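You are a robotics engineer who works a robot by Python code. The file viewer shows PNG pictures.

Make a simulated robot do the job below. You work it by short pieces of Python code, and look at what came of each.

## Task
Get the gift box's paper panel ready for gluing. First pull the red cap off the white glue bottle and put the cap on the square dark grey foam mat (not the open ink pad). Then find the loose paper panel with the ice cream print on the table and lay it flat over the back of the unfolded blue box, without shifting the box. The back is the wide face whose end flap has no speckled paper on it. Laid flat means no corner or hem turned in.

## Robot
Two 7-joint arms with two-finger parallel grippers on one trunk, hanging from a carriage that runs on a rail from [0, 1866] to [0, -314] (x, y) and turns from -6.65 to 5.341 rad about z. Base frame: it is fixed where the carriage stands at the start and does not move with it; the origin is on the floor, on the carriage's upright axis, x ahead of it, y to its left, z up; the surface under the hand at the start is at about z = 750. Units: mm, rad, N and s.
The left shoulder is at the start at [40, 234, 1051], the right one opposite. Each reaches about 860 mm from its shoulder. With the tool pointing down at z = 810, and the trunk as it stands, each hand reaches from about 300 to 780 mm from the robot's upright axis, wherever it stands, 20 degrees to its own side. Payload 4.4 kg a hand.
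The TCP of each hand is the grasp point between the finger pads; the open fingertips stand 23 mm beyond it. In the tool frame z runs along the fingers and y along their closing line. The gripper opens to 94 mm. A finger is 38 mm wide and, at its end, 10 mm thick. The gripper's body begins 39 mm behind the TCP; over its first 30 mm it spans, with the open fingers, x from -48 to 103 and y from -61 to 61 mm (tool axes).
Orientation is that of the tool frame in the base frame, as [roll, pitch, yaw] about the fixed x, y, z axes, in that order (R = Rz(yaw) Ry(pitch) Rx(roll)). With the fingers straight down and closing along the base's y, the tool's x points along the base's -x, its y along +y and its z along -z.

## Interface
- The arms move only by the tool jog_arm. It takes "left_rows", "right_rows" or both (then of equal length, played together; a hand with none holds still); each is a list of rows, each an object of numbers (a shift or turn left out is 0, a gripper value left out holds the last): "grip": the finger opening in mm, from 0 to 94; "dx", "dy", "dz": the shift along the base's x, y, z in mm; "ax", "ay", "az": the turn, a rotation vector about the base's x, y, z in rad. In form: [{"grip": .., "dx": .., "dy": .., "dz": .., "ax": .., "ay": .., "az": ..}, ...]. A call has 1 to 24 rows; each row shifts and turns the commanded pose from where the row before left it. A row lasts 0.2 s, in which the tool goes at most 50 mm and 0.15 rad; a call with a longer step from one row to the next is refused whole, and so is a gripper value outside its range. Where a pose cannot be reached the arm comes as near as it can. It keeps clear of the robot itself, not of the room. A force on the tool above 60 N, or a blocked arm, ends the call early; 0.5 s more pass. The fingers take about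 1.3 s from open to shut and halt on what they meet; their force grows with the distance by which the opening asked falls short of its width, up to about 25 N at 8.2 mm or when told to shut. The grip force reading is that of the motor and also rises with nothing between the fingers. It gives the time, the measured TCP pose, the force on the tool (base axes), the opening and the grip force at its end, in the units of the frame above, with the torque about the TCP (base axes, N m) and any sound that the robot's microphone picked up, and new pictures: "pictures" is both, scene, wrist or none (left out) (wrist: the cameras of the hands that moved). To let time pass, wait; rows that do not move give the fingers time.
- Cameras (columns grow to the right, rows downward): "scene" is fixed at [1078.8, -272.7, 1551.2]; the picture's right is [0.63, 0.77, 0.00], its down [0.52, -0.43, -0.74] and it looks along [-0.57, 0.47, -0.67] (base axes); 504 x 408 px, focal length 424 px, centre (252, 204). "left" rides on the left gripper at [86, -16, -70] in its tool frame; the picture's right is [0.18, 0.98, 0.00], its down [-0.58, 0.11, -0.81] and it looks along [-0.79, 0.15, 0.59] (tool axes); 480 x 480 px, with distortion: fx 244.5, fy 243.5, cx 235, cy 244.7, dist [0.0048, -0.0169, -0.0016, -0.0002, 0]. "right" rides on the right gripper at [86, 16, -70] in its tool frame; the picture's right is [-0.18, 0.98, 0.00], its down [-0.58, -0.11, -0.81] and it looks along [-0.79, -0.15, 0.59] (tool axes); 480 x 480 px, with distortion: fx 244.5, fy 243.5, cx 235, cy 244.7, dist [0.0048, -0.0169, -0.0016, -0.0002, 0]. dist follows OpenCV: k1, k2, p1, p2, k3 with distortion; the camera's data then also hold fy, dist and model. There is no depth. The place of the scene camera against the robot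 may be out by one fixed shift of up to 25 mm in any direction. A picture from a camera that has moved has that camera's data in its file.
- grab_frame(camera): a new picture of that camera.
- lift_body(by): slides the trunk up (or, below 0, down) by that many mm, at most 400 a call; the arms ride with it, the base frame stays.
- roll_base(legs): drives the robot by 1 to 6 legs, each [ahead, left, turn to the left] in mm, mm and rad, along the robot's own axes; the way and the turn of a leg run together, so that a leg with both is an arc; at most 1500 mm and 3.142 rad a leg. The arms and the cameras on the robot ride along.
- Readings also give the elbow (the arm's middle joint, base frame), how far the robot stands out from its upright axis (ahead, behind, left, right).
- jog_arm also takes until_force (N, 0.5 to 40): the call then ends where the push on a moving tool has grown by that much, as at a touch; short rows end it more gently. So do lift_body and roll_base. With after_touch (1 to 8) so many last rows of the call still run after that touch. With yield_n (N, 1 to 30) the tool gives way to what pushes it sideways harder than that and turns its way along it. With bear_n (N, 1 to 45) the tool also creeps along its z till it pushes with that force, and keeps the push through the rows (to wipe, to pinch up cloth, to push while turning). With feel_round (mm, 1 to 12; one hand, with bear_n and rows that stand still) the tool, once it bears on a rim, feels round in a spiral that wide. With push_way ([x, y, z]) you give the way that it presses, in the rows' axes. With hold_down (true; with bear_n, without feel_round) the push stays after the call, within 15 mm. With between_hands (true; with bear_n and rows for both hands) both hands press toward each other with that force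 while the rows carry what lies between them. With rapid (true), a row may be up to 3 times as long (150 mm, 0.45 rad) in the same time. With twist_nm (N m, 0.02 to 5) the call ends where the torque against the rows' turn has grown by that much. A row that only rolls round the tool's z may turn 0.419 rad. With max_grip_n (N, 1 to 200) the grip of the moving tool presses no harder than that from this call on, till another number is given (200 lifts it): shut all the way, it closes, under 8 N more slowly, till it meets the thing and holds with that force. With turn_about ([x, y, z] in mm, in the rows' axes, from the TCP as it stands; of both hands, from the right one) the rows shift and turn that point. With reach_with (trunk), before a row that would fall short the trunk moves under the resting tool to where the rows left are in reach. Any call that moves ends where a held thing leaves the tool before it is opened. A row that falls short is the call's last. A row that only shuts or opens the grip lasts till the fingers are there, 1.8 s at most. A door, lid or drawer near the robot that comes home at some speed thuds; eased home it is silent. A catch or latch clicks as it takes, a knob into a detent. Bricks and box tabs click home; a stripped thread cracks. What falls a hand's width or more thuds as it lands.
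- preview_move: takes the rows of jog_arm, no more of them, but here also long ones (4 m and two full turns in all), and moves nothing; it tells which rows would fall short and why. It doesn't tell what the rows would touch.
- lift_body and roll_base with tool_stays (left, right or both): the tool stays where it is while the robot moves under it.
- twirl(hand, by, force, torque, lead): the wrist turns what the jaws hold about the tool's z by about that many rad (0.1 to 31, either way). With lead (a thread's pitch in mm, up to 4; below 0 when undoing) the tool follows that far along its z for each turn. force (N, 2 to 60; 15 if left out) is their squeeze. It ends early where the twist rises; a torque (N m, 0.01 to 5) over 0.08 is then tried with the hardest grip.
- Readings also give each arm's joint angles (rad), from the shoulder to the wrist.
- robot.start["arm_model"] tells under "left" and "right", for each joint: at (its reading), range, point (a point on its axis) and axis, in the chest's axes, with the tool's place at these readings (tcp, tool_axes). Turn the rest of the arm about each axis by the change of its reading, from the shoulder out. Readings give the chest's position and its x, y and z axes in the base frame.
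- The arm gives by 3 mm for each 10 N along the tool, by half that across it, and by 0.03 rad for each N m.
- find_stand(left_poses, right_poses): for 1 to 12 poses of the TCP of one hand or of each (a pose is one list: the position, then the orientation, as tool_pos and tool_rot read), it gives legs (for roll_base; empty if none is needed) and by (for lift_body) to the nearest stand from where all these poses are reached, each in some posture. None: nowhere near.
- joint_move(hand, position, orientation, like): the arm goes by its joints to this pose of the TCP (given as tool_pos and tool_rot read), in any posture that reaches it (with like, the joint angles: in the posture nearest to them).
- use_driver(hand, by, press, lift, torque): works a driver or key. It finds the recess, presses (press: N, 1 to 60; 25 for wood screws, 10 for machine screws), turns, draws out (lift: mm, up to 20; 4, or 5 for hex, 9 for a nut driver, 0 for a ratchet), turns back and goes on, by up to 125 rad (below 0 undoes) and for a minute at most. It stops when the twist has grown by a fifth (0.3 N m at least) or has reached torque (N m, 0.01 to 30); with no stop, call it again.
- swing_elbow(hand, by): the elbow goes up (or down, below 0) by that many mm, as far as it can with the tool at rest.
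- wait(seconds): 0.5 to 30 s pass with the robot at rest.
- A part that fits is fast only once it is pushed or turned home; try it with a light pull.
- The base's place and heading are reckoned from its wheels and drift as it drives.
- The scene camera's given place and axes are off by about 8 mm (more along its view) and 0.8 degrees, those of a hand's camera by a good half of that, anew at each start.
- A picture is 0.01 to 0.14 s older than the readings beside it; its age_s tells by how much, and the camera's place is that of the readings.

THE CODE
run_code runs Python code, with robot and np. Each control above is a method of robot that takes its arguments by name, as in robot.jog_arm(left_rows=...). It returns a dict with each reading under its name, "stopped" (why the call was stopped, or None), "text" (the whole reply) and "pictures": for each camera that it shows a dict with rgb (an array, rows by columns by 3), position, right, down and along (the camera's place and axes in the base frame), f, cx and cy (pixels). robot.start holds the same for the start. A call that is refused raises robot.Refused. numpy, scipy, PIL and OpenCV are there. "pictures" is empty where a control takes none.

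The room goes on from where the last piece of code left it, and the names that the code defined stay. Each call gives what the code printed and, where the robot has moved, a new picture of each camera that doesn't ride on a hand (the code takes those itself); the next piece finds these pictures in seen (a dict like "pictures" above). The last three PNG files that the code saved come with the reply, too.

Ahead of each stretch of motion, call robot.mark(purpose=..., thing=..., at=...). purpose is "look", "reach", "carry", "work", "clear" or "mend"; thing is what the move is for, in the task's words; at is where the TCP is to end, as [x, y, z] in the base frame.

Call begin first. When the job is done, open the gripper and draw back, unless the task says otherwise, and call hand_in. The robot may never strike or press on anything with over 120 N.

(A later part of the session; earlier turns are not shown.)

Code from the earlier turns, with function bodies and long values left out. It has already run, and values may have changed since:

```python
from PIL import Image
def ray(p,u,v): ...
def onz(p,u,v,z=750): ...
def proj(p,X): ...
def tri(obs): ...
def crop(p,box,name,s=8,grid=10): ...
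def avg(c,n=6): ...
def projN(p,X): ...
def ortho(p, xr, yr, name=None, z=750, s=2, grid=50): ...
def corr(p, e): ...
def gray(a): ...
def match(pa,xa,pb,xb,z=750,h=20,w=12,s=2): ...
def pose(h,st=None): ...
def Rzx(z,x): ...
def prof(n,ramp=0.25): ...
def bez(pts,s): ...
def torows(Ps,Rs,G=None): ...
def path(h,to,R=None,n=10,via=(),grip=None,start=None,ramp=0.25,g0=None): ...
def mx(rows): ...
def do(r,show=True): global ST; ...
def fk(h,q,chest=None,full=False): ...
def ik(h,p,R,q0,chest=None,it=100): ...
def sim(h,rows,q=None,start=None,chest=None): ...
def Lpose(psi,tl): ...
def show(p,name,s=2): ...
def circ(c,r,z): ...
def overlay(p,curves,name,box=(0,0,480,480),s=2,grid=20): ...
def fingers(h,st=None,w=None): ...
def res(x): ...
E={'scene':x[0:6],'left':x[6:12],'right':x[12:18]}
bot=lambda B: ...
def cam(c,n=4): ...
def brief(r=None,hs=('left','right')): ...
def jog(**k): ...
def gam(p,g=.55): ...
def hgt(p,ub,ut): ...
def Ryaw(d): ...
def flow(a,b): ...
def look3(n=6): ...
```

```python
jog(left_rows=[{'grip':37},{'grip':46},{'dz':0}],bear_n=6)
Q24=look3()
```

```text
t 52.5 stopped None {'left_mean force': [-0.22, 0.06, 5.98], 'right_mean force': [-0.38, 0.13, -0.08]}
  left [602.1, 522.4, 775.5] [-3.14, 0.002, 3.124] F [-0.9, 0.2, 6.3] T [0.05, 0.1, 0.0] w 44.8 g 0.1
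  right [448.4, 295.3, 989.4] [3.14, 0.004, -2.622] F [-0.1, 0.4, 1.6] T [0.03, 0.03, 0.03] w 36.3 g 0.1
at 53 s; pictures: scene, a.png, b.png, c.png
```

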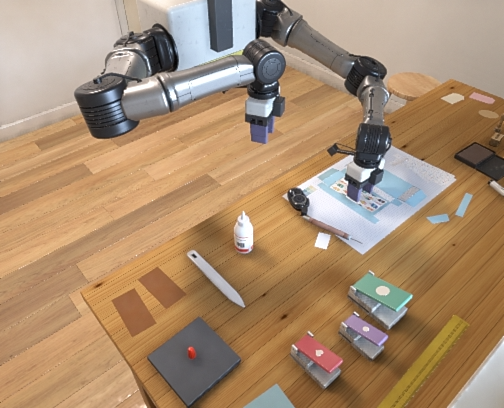

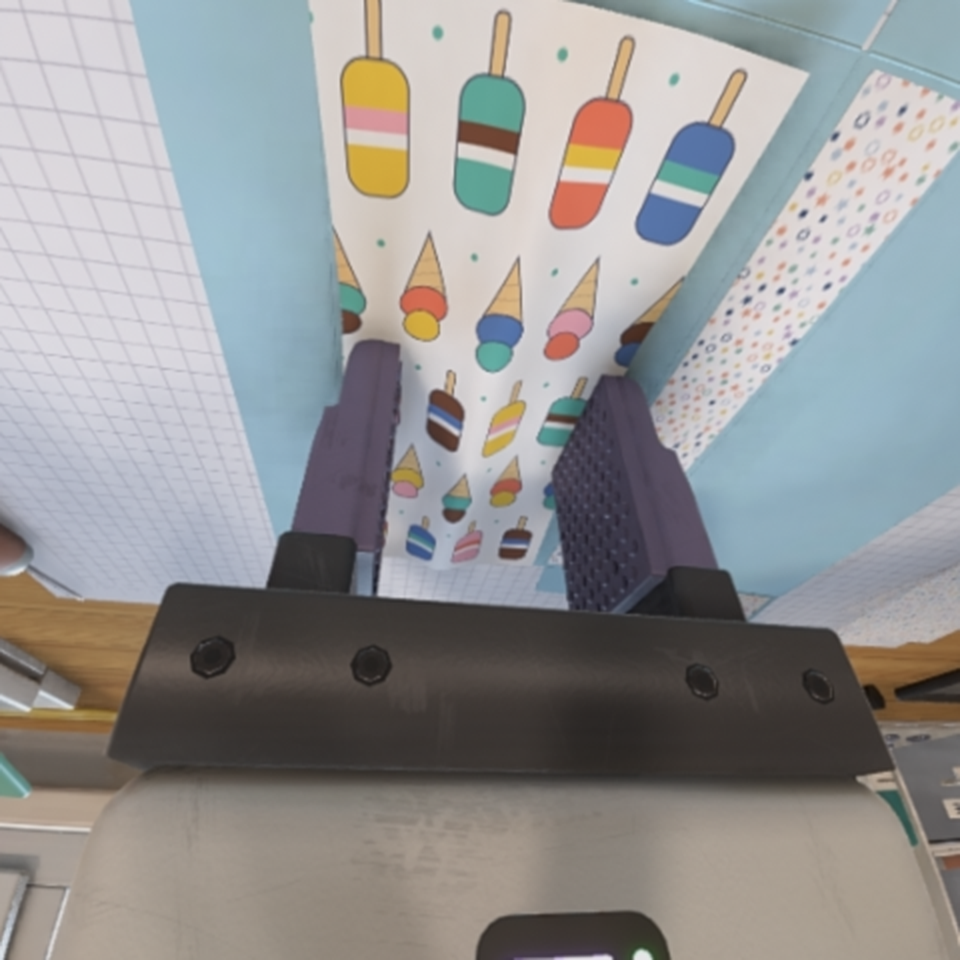

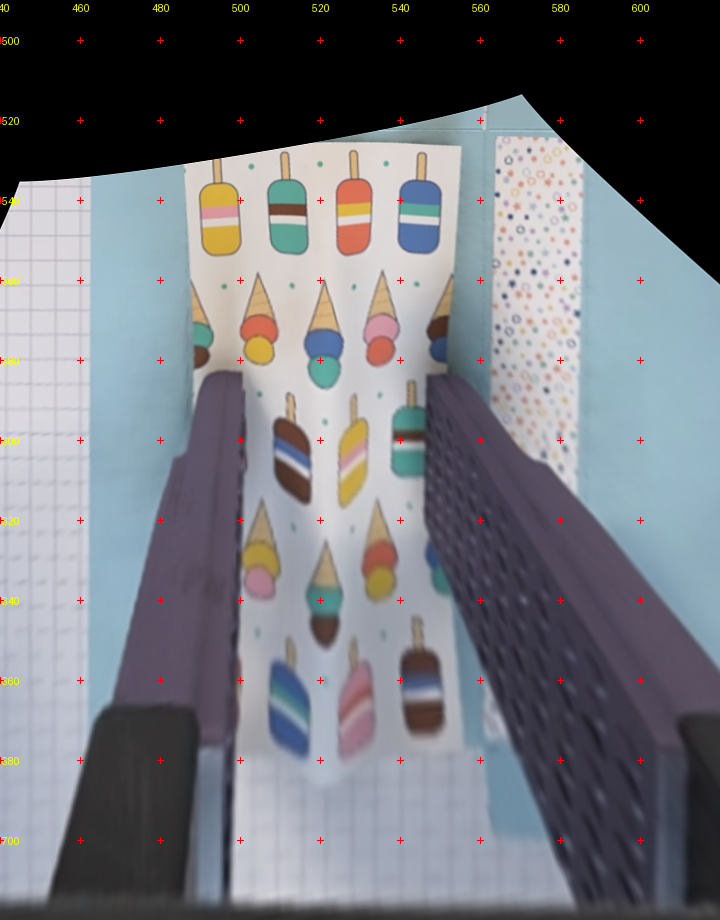

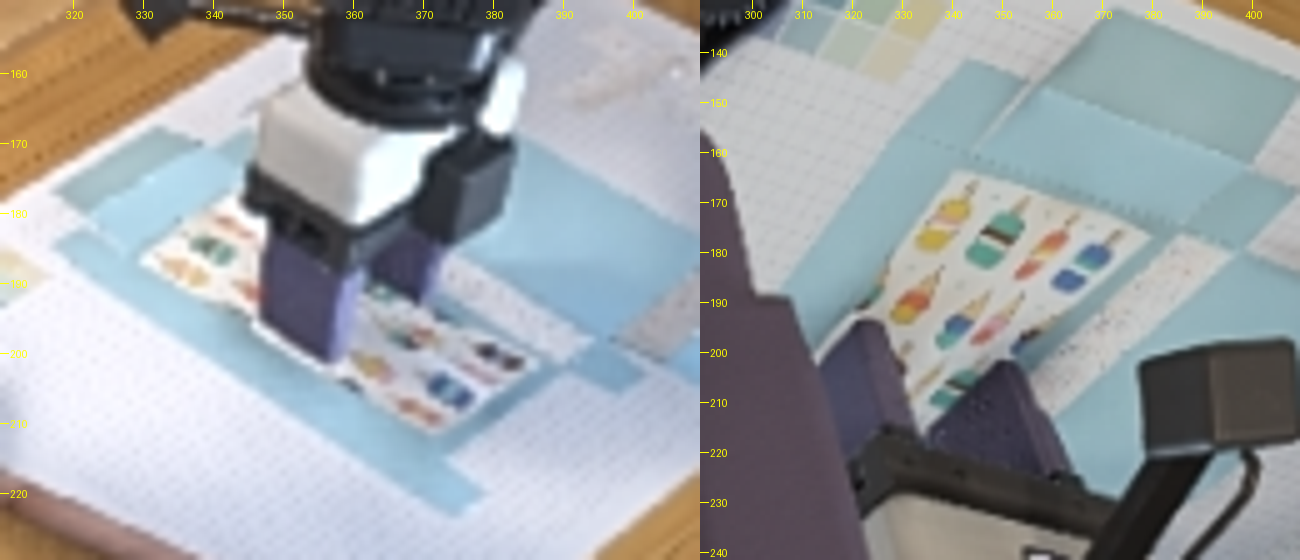

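```python
jog(left_rows=[{'grip':53,'dy':0.5},{'dy':1.2},{'dz':0},{'dz':0}],bear_n=6)
Q25=look3()
```

```text
t 53.9 stopped None {'left_mean force': [-0.02, -1.16, 5.93], 'right_mean force': [0.36, 0.08, 0.37]}
  left [602.3, 522.9, 774.0] [-3.138, 0.004, 3.125] F [-0.4, -1.8, 5.8] T [0.01, 0.0, 0.0] w 51.8 g 0.1
  right [448.4, 295.1, 989.4] [3.14, 0.004, -2.622] F [0.4, -0.2, 0.4] T [-0.01, 0.01, 0.04] w 36.3 g 0.0
at 54 s; pictures: scene, a.png, b.png, c.png
```

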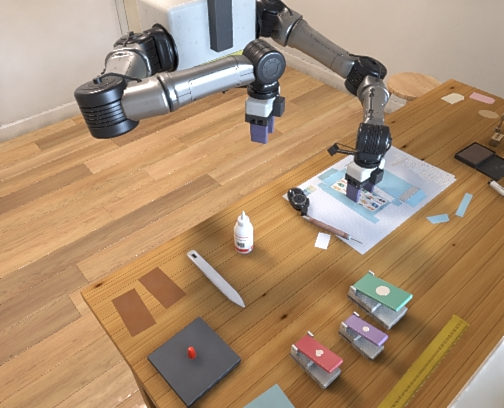

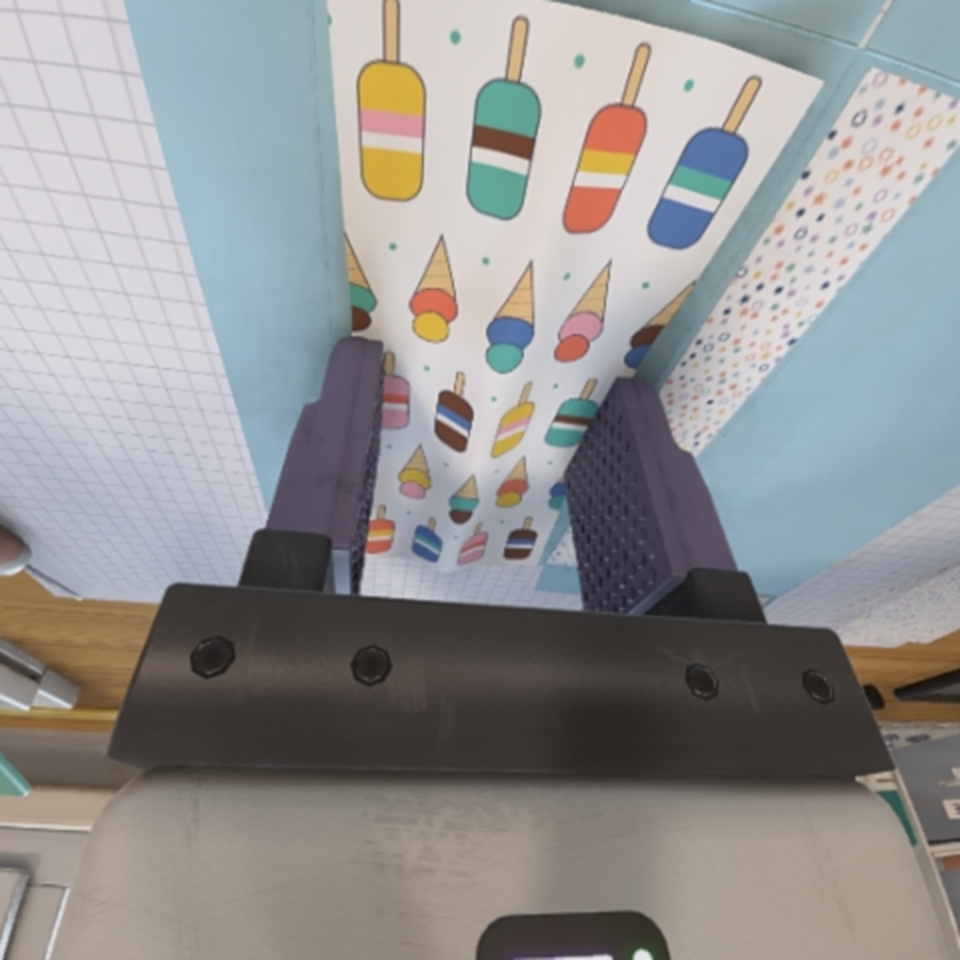

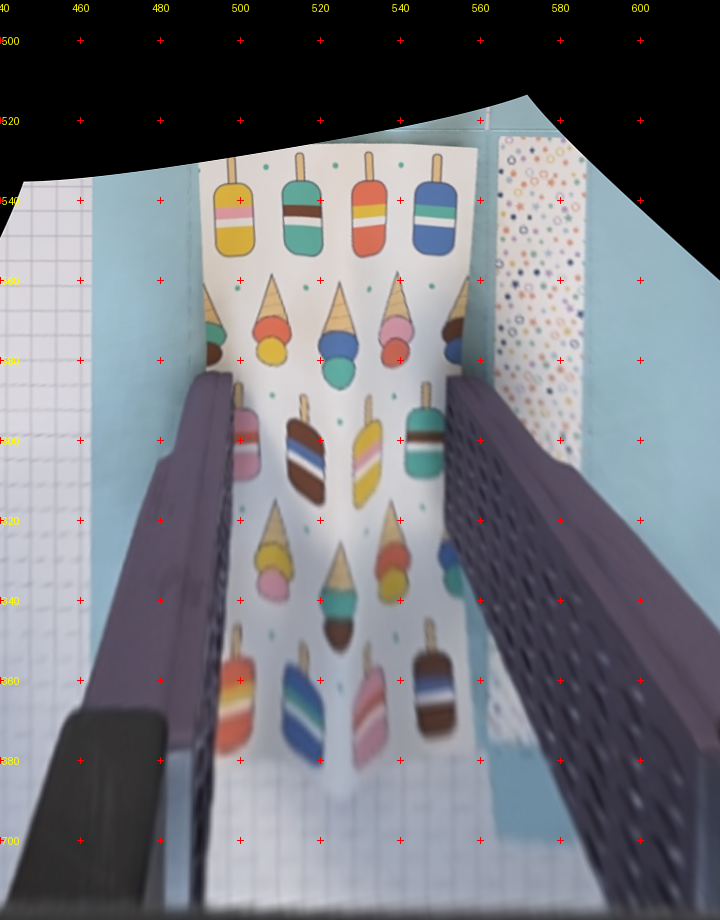

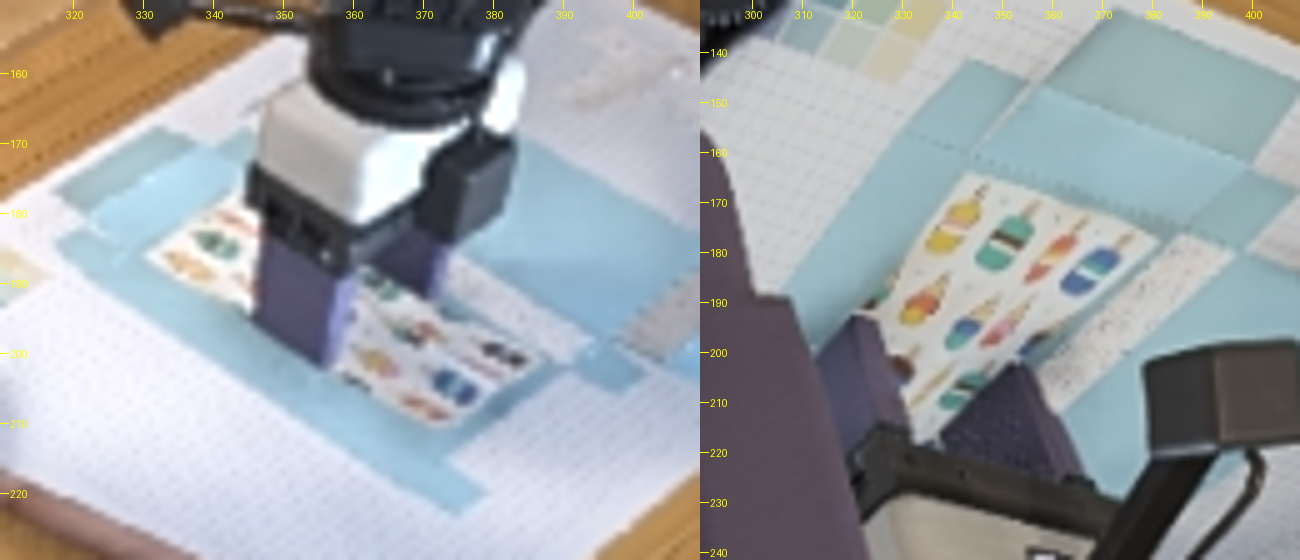

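```python
jog(left_rows=[{'dz':3},{'dz':5},{'dz':5},{'dz':3}])
Q26=look3()
```

```text
t 55.2 stopped None {}
  left [600.9, 525.9, 787.3] [-3.139, 0.002, 3.125] F [-0.1, 0.9, 0.4] T [0.01, 0.0, -0.03] w 52.9 g 0.2
  right [448.0, 295.3, 989.4] [3.14, 0.004, -2.622] F [0.0, -0.6, -0.2] T [0.0, 0.0, -0.02] w 36.3 g 0.2
at 55 s; pictures: scene, a.png, b.png, c.png
```

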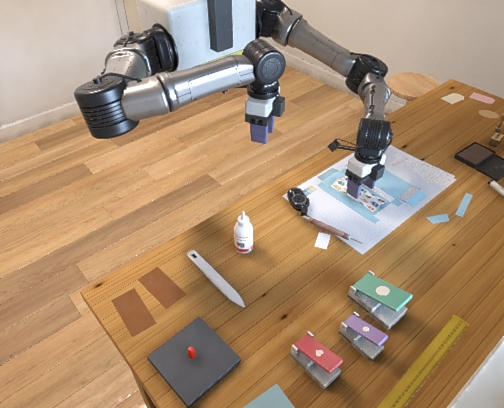

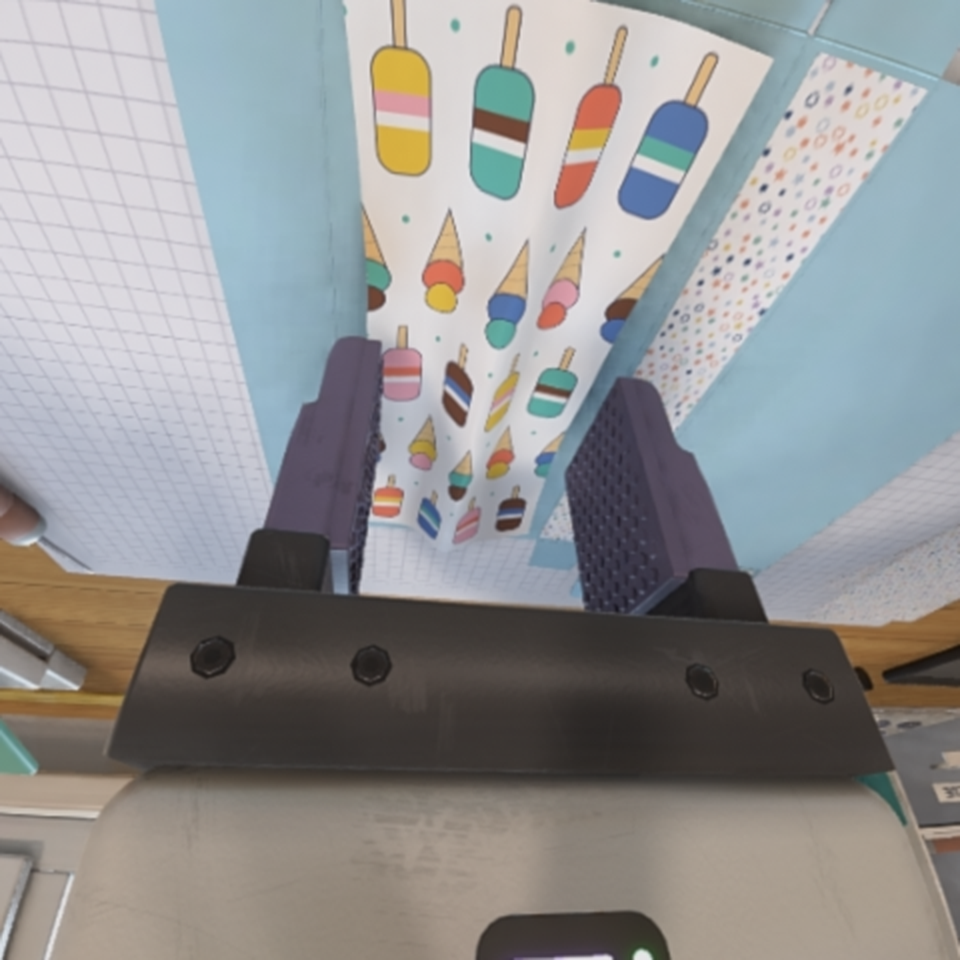

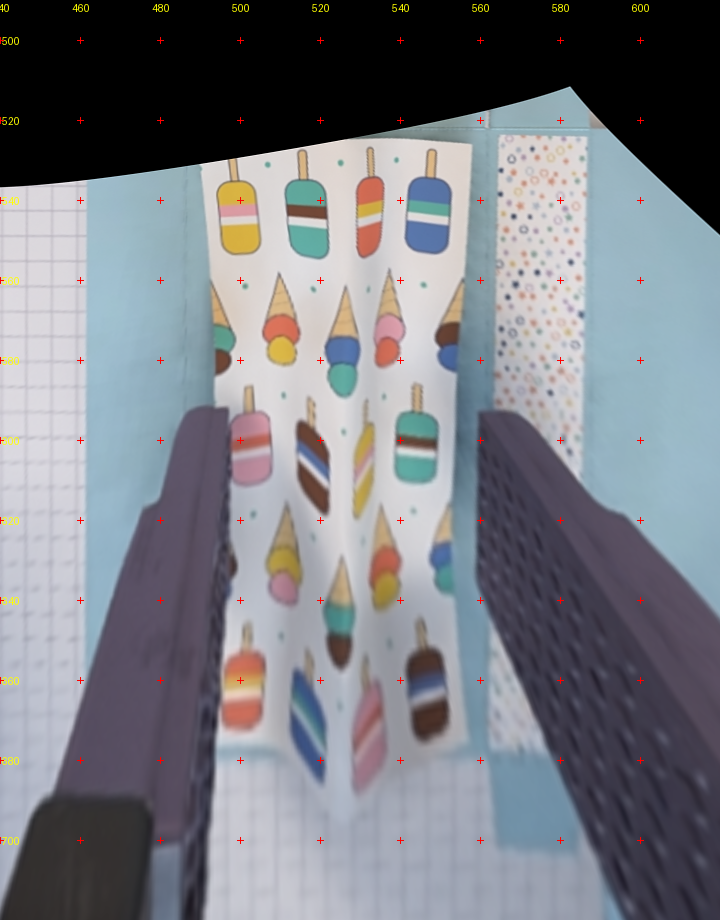

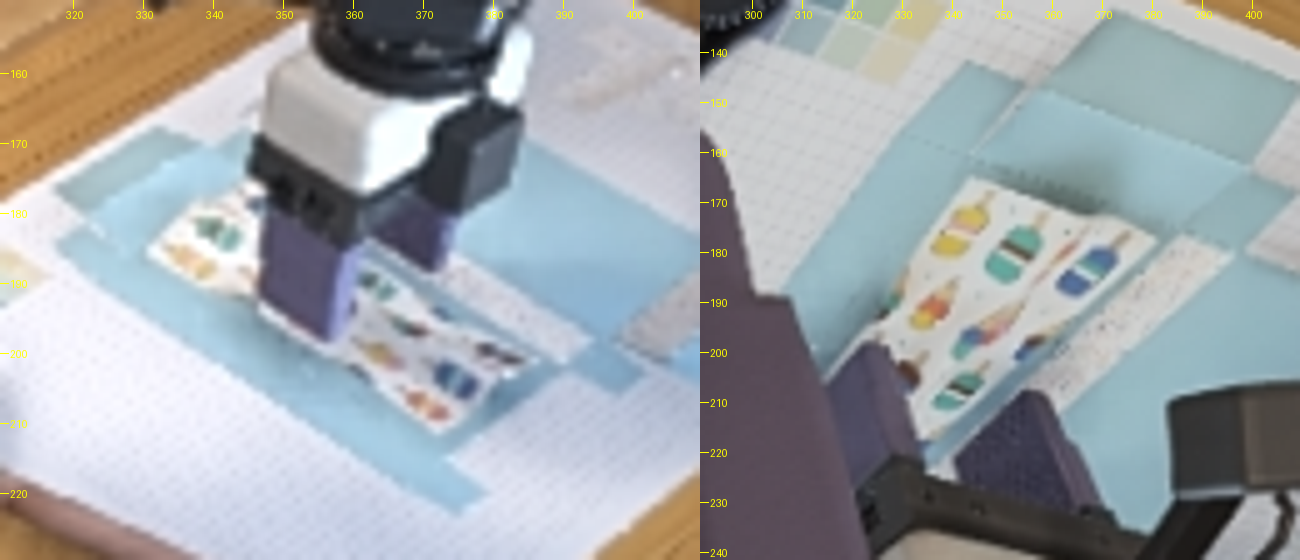

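```python
robot.mark(purpose='work',thing='paper panel with the ice cream print',at=[616,526.5,774.5])
jog(left_rows=[{'dz':4,'dx':3},{'dz':2,'dx':5,'dy':.5,'grip':0},{'dx':4},{'dx':2},{'dx':1},{'dz':-2},{'dz':-3},{'dz':-3},{'dz':-2},{'dz':-2}])
Q27=look3()
```

```text
t 57.5 stopped None {}
  left [617.0, 527.1, 782.8] [-3.14, 0.001, 3.125] F [0.6, 0.7, 2.9] T [0.01, 0.05, 0.01] w 1.3 g 19.4
  right [448.2, 295.3, 989.4] [3.14, 0.004, -2.622] F [0.8, -0.5, 1.2] T [0.05, 0.02, -0.03] w 36.3 g 0.1
at 58 s; pictures: scene, a.png, b.png, c.png
```

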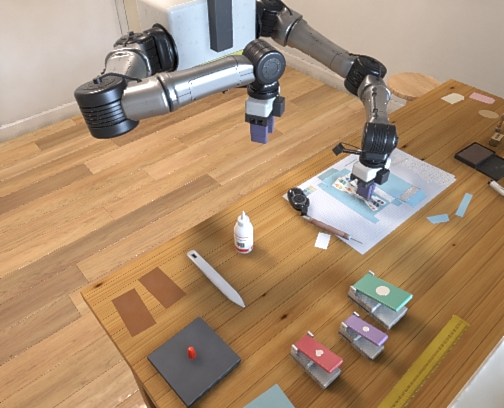

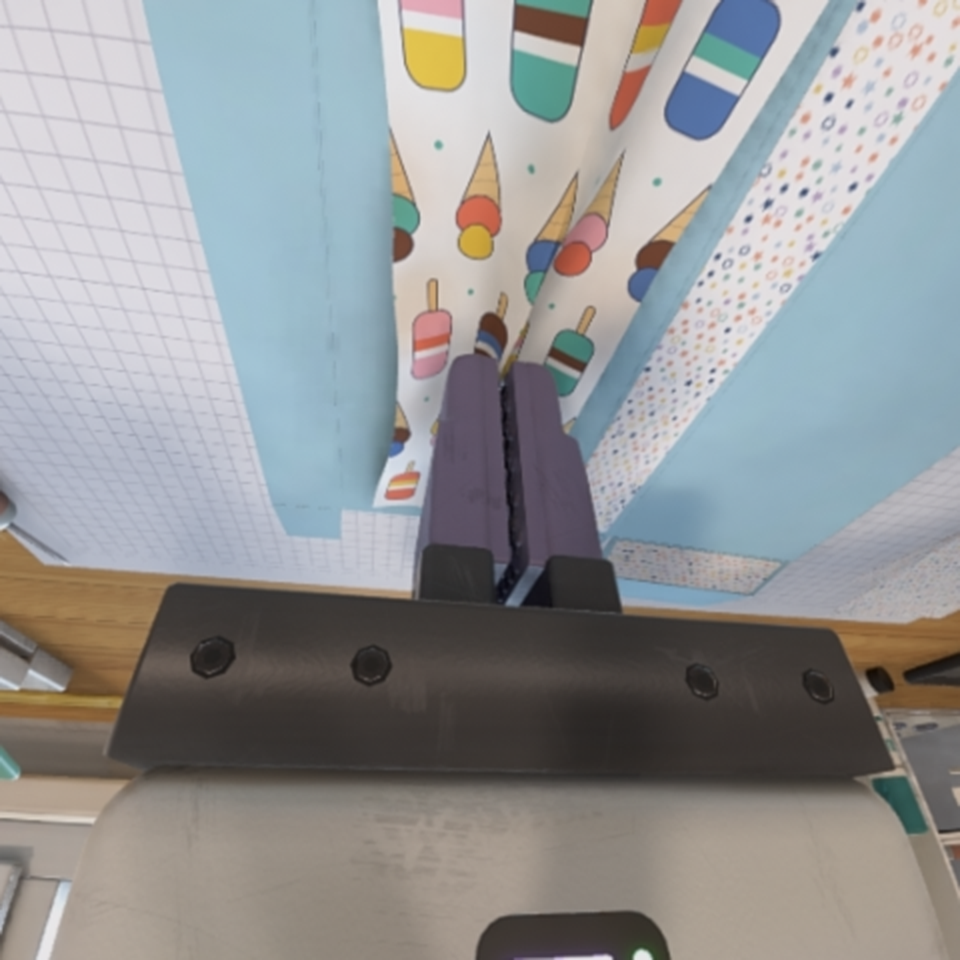

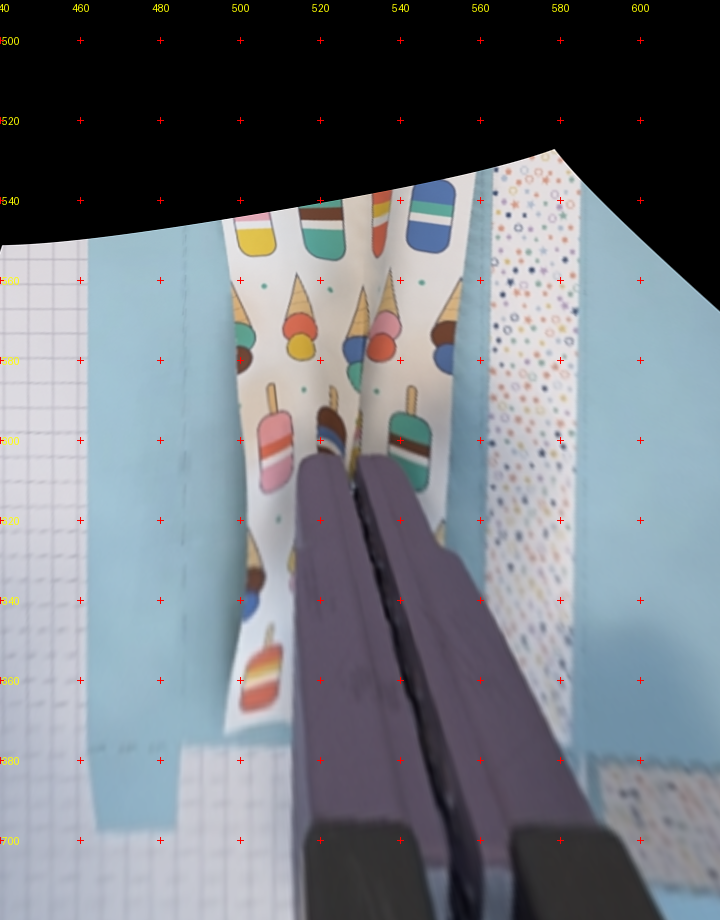

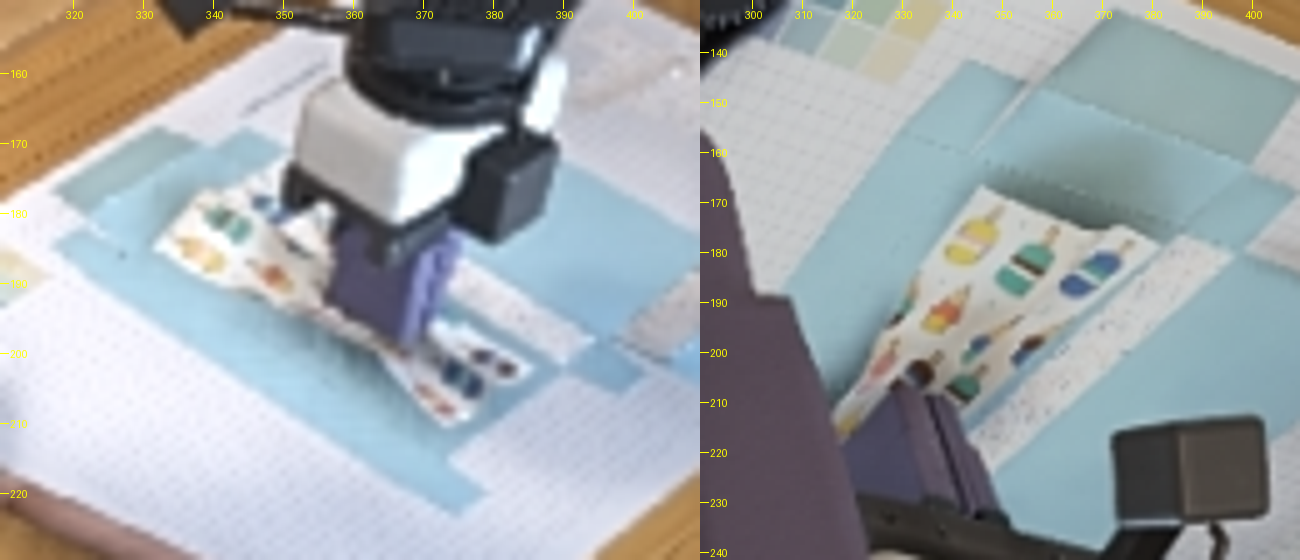

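```python
crop(Q27['left'],(170,0,400,270),'a.png',4)
crop(Q27['right'],(305,155,395,230),'b.png',11)
crop(Q27['scene'],(322,165,395,222),'c.png',14)
```

```text
at 58 s; pictures: a.png, b.png, c.png
```

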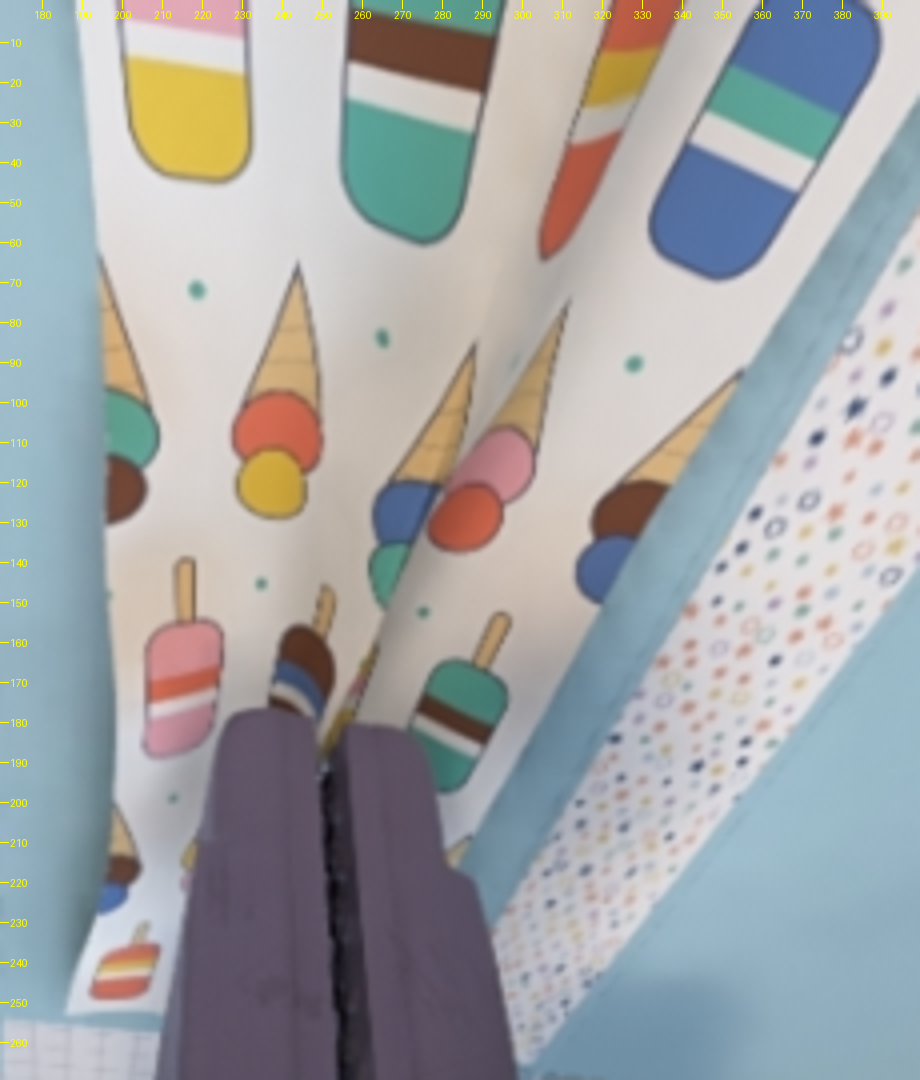

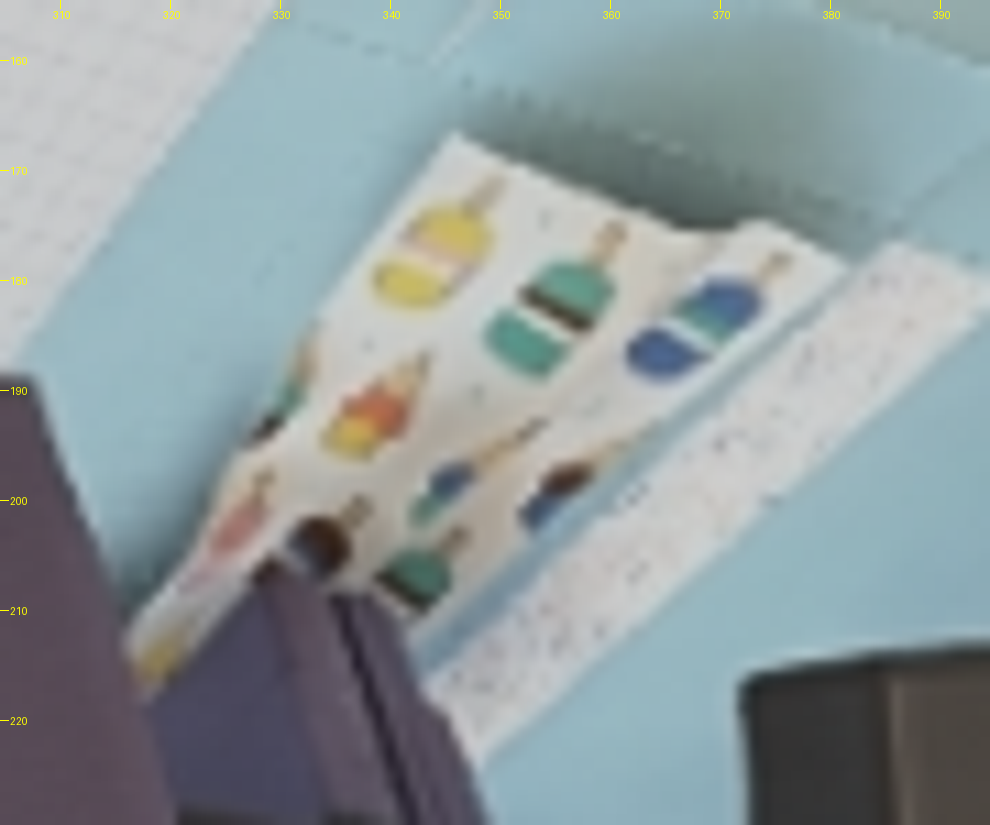

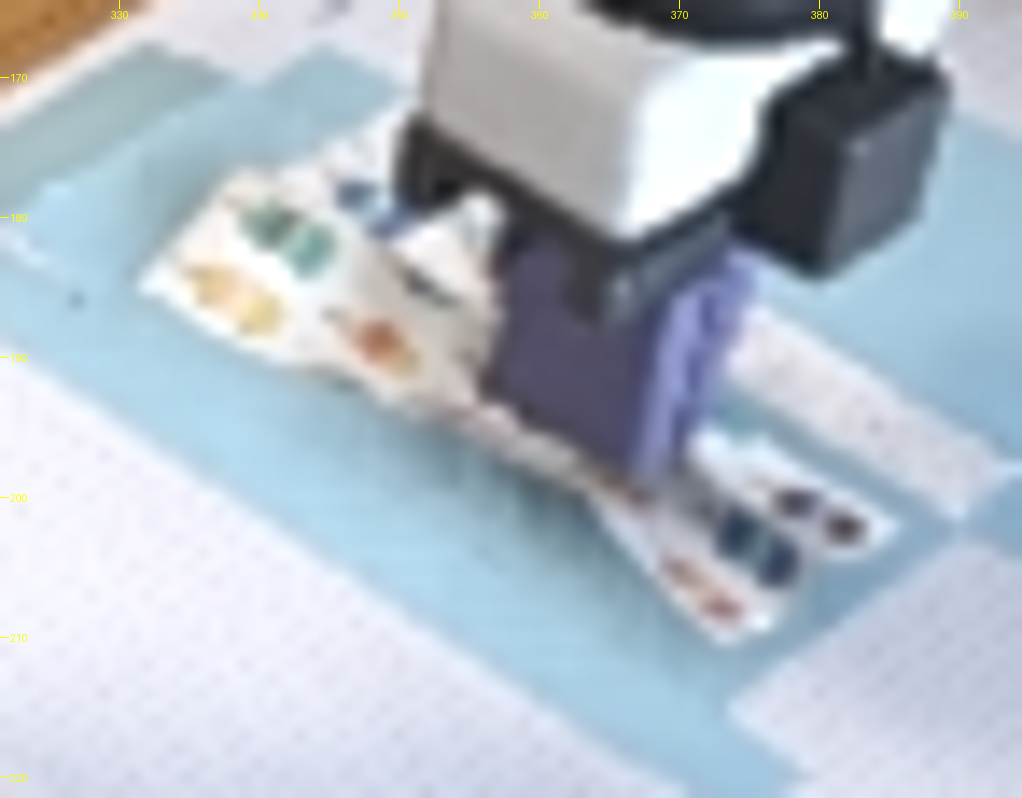

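```python
robot.mark(purpose='mend',thing='paper panel with the ice cream print',at=[617,523.5,774.5])
jog(left_rows=[{'dz':2,'dy':-.5},{'dy':-2.0},{'dy':-.8},{'grip':18}])
Q28=look3()
```

```text
t 58.6 stopped None {}
  left [615.7, 522.7, 782.2] [-3.14, 0.001, 3.125] F [-0.1, -0.5, 0.4] T [0.0, 0.01, -0.03] w 17.6 g 0.1
  right [448.1, 295.3, 989.3] [3.14, 0.004, -2.622] F [0.0, 0.1, 0.1] T [0.01, 0.0, -0.02] w 36.3 g 0.2
at 59 s; pictures: scene, a.png, b.png, c.png
```

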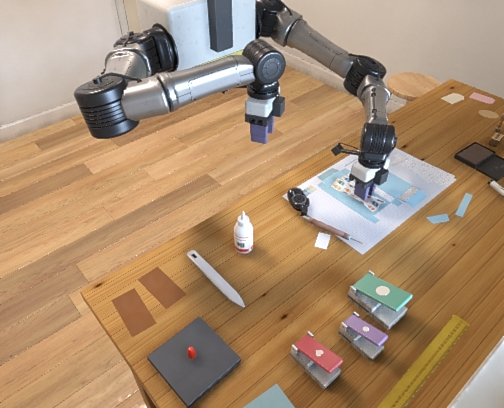

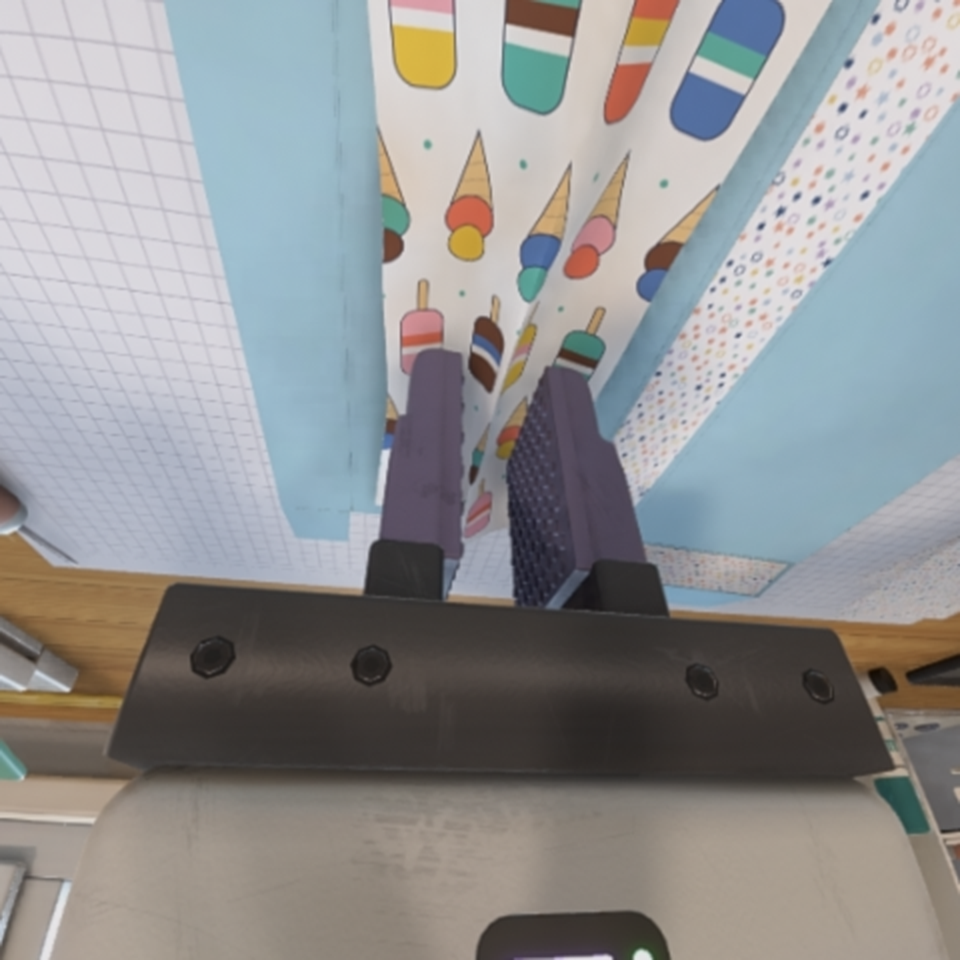

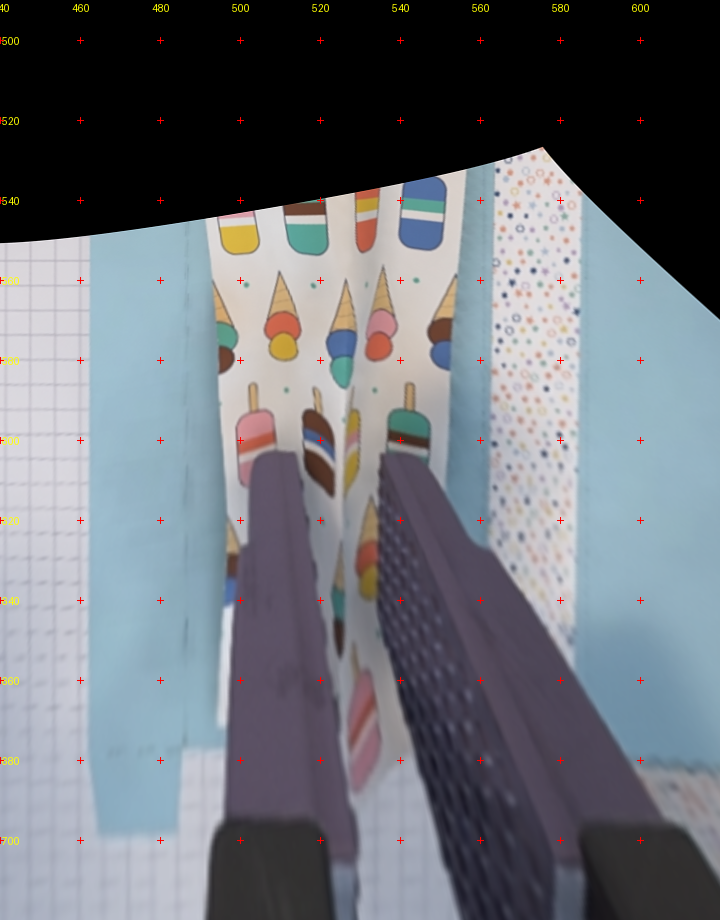

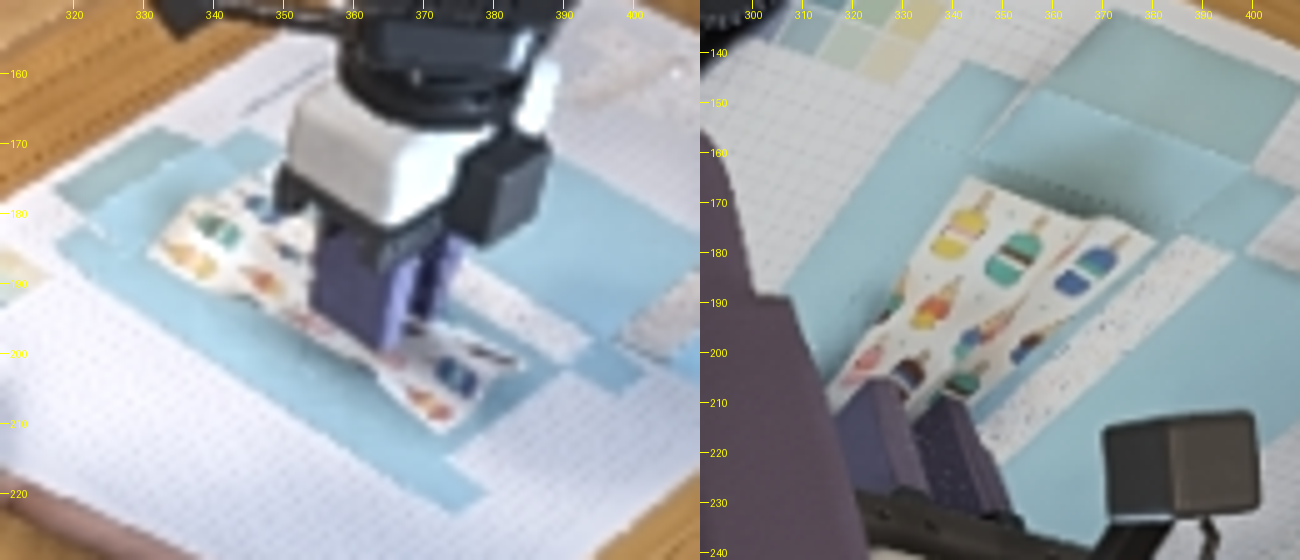

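```python
robot.mark(purpose='work',thing='paper panel with the ice cream print',at=[616,523.5,774])
jog(left_rows=[{'dz':-3,'dy':.6,'grip':21.5},{'dz':-2},{'dz':0},{'dz':0},{'dz':0},{'dz':0},{'grip':30},{'grip':38},{'dz':0}],bear_n=10)
Q29=look3()
```

```text
t 61.2 stopped None {'left_mean force': [-1.4, -0.1, 10.29], 'right_mean force': [-0.11, -0.15, -0.12]}
  left [617.8, 522.5, 773.7] [3.14, 0.001, 3.126] F [-0.4, 1.2, 10.8] T [-0.05, 0.06, 0.03] w 37.2 g 0.0
  right [449.2, 294.0, 988.6] [3.14, 0.004, -2.622] F [0.3, 0.3, 0.0] T [-0.01, 0.03, 0.03] w 36.3 g 0.0
at 61 s; pictures: scene, a.png, b.png, c.png
```

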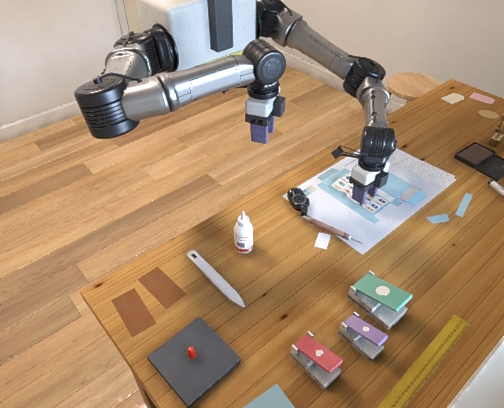

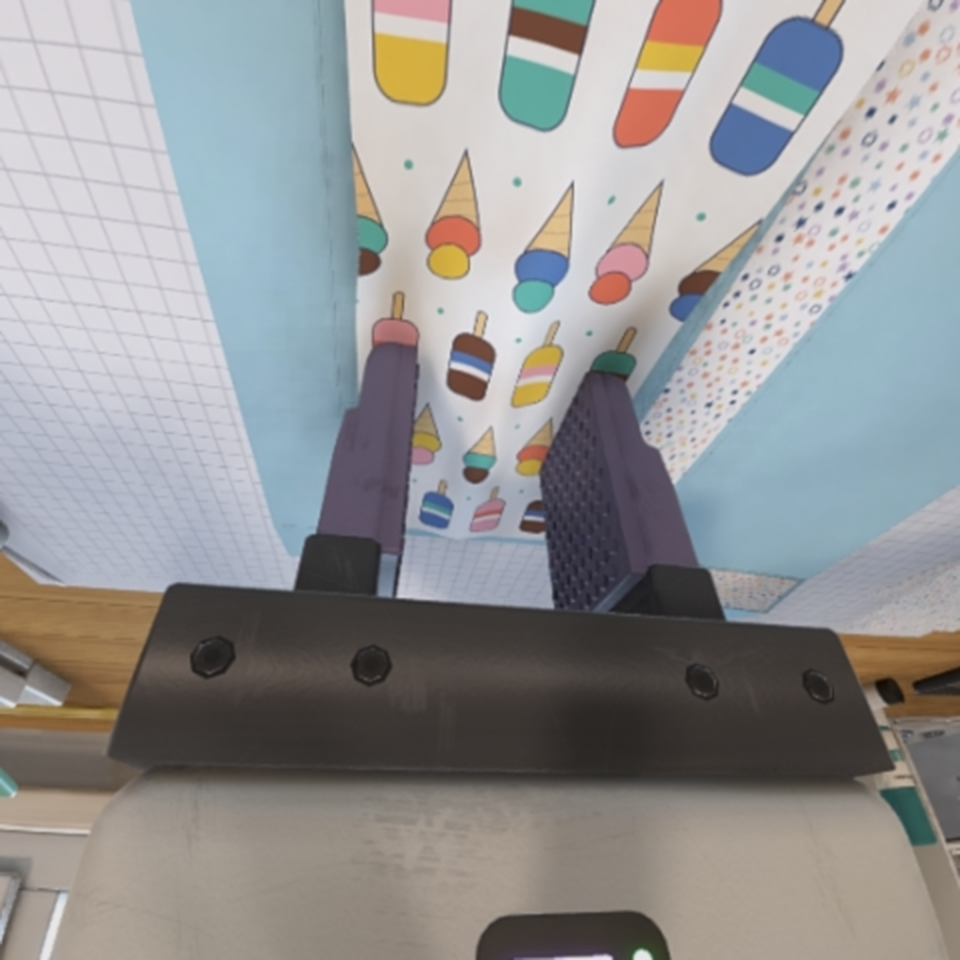

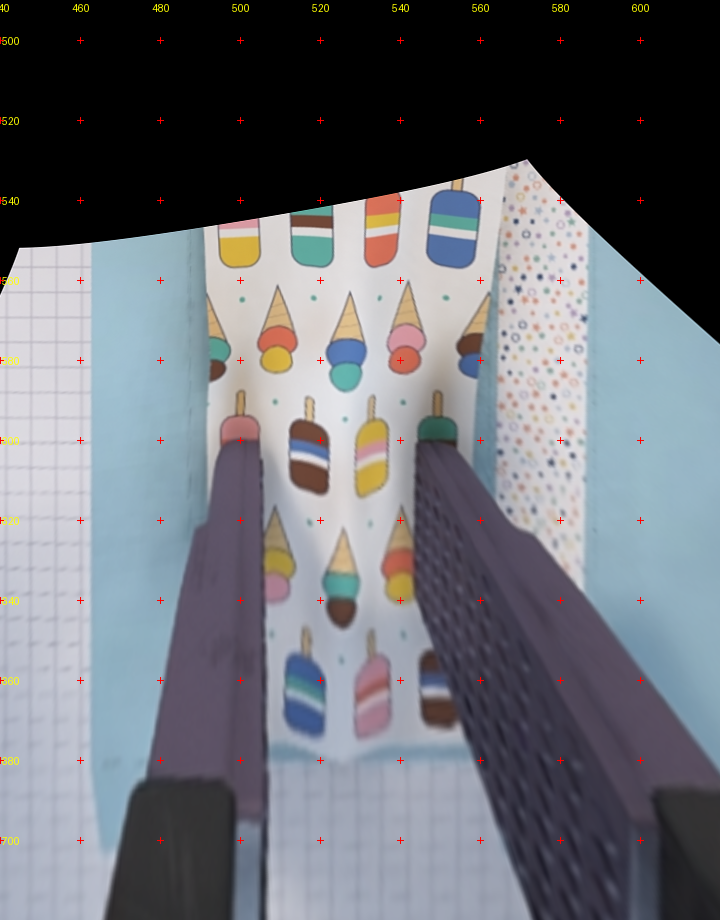

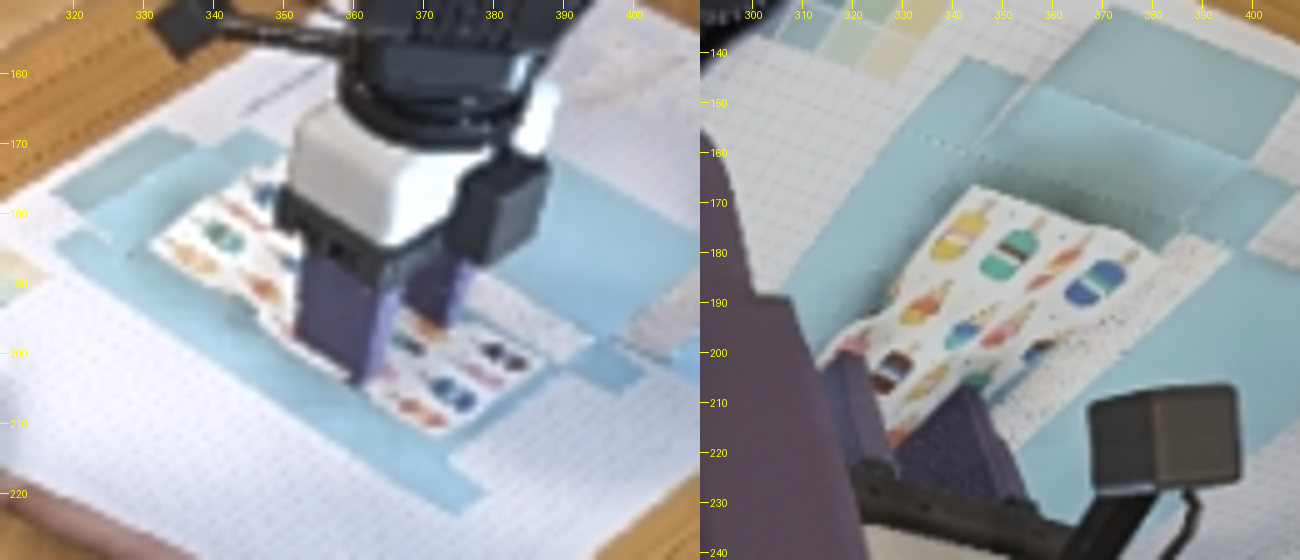

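```python
jog(left_rows=[{'dz':d} for d in(3,5,8,9,7,3)])
Q30=look3()
```

```text
t 62.9 stopped None {}
  left [615.2, 523.5, 805.7] [3.14, 0.001, 3.126] F [-0.3, 0.1, 0.6] T [0.0, 0.01, -0.01] w 37.7 g 0.1
  right [448.6, 293.7, 989.9] [3.14, 0.004, -2.622] F [-0.9, 0.0, 0.3] T [0.02, -0.01, 0.02] w 36.3 g 0.0
at 63 s; pictures: scene, a.png, b.png, c.png
```

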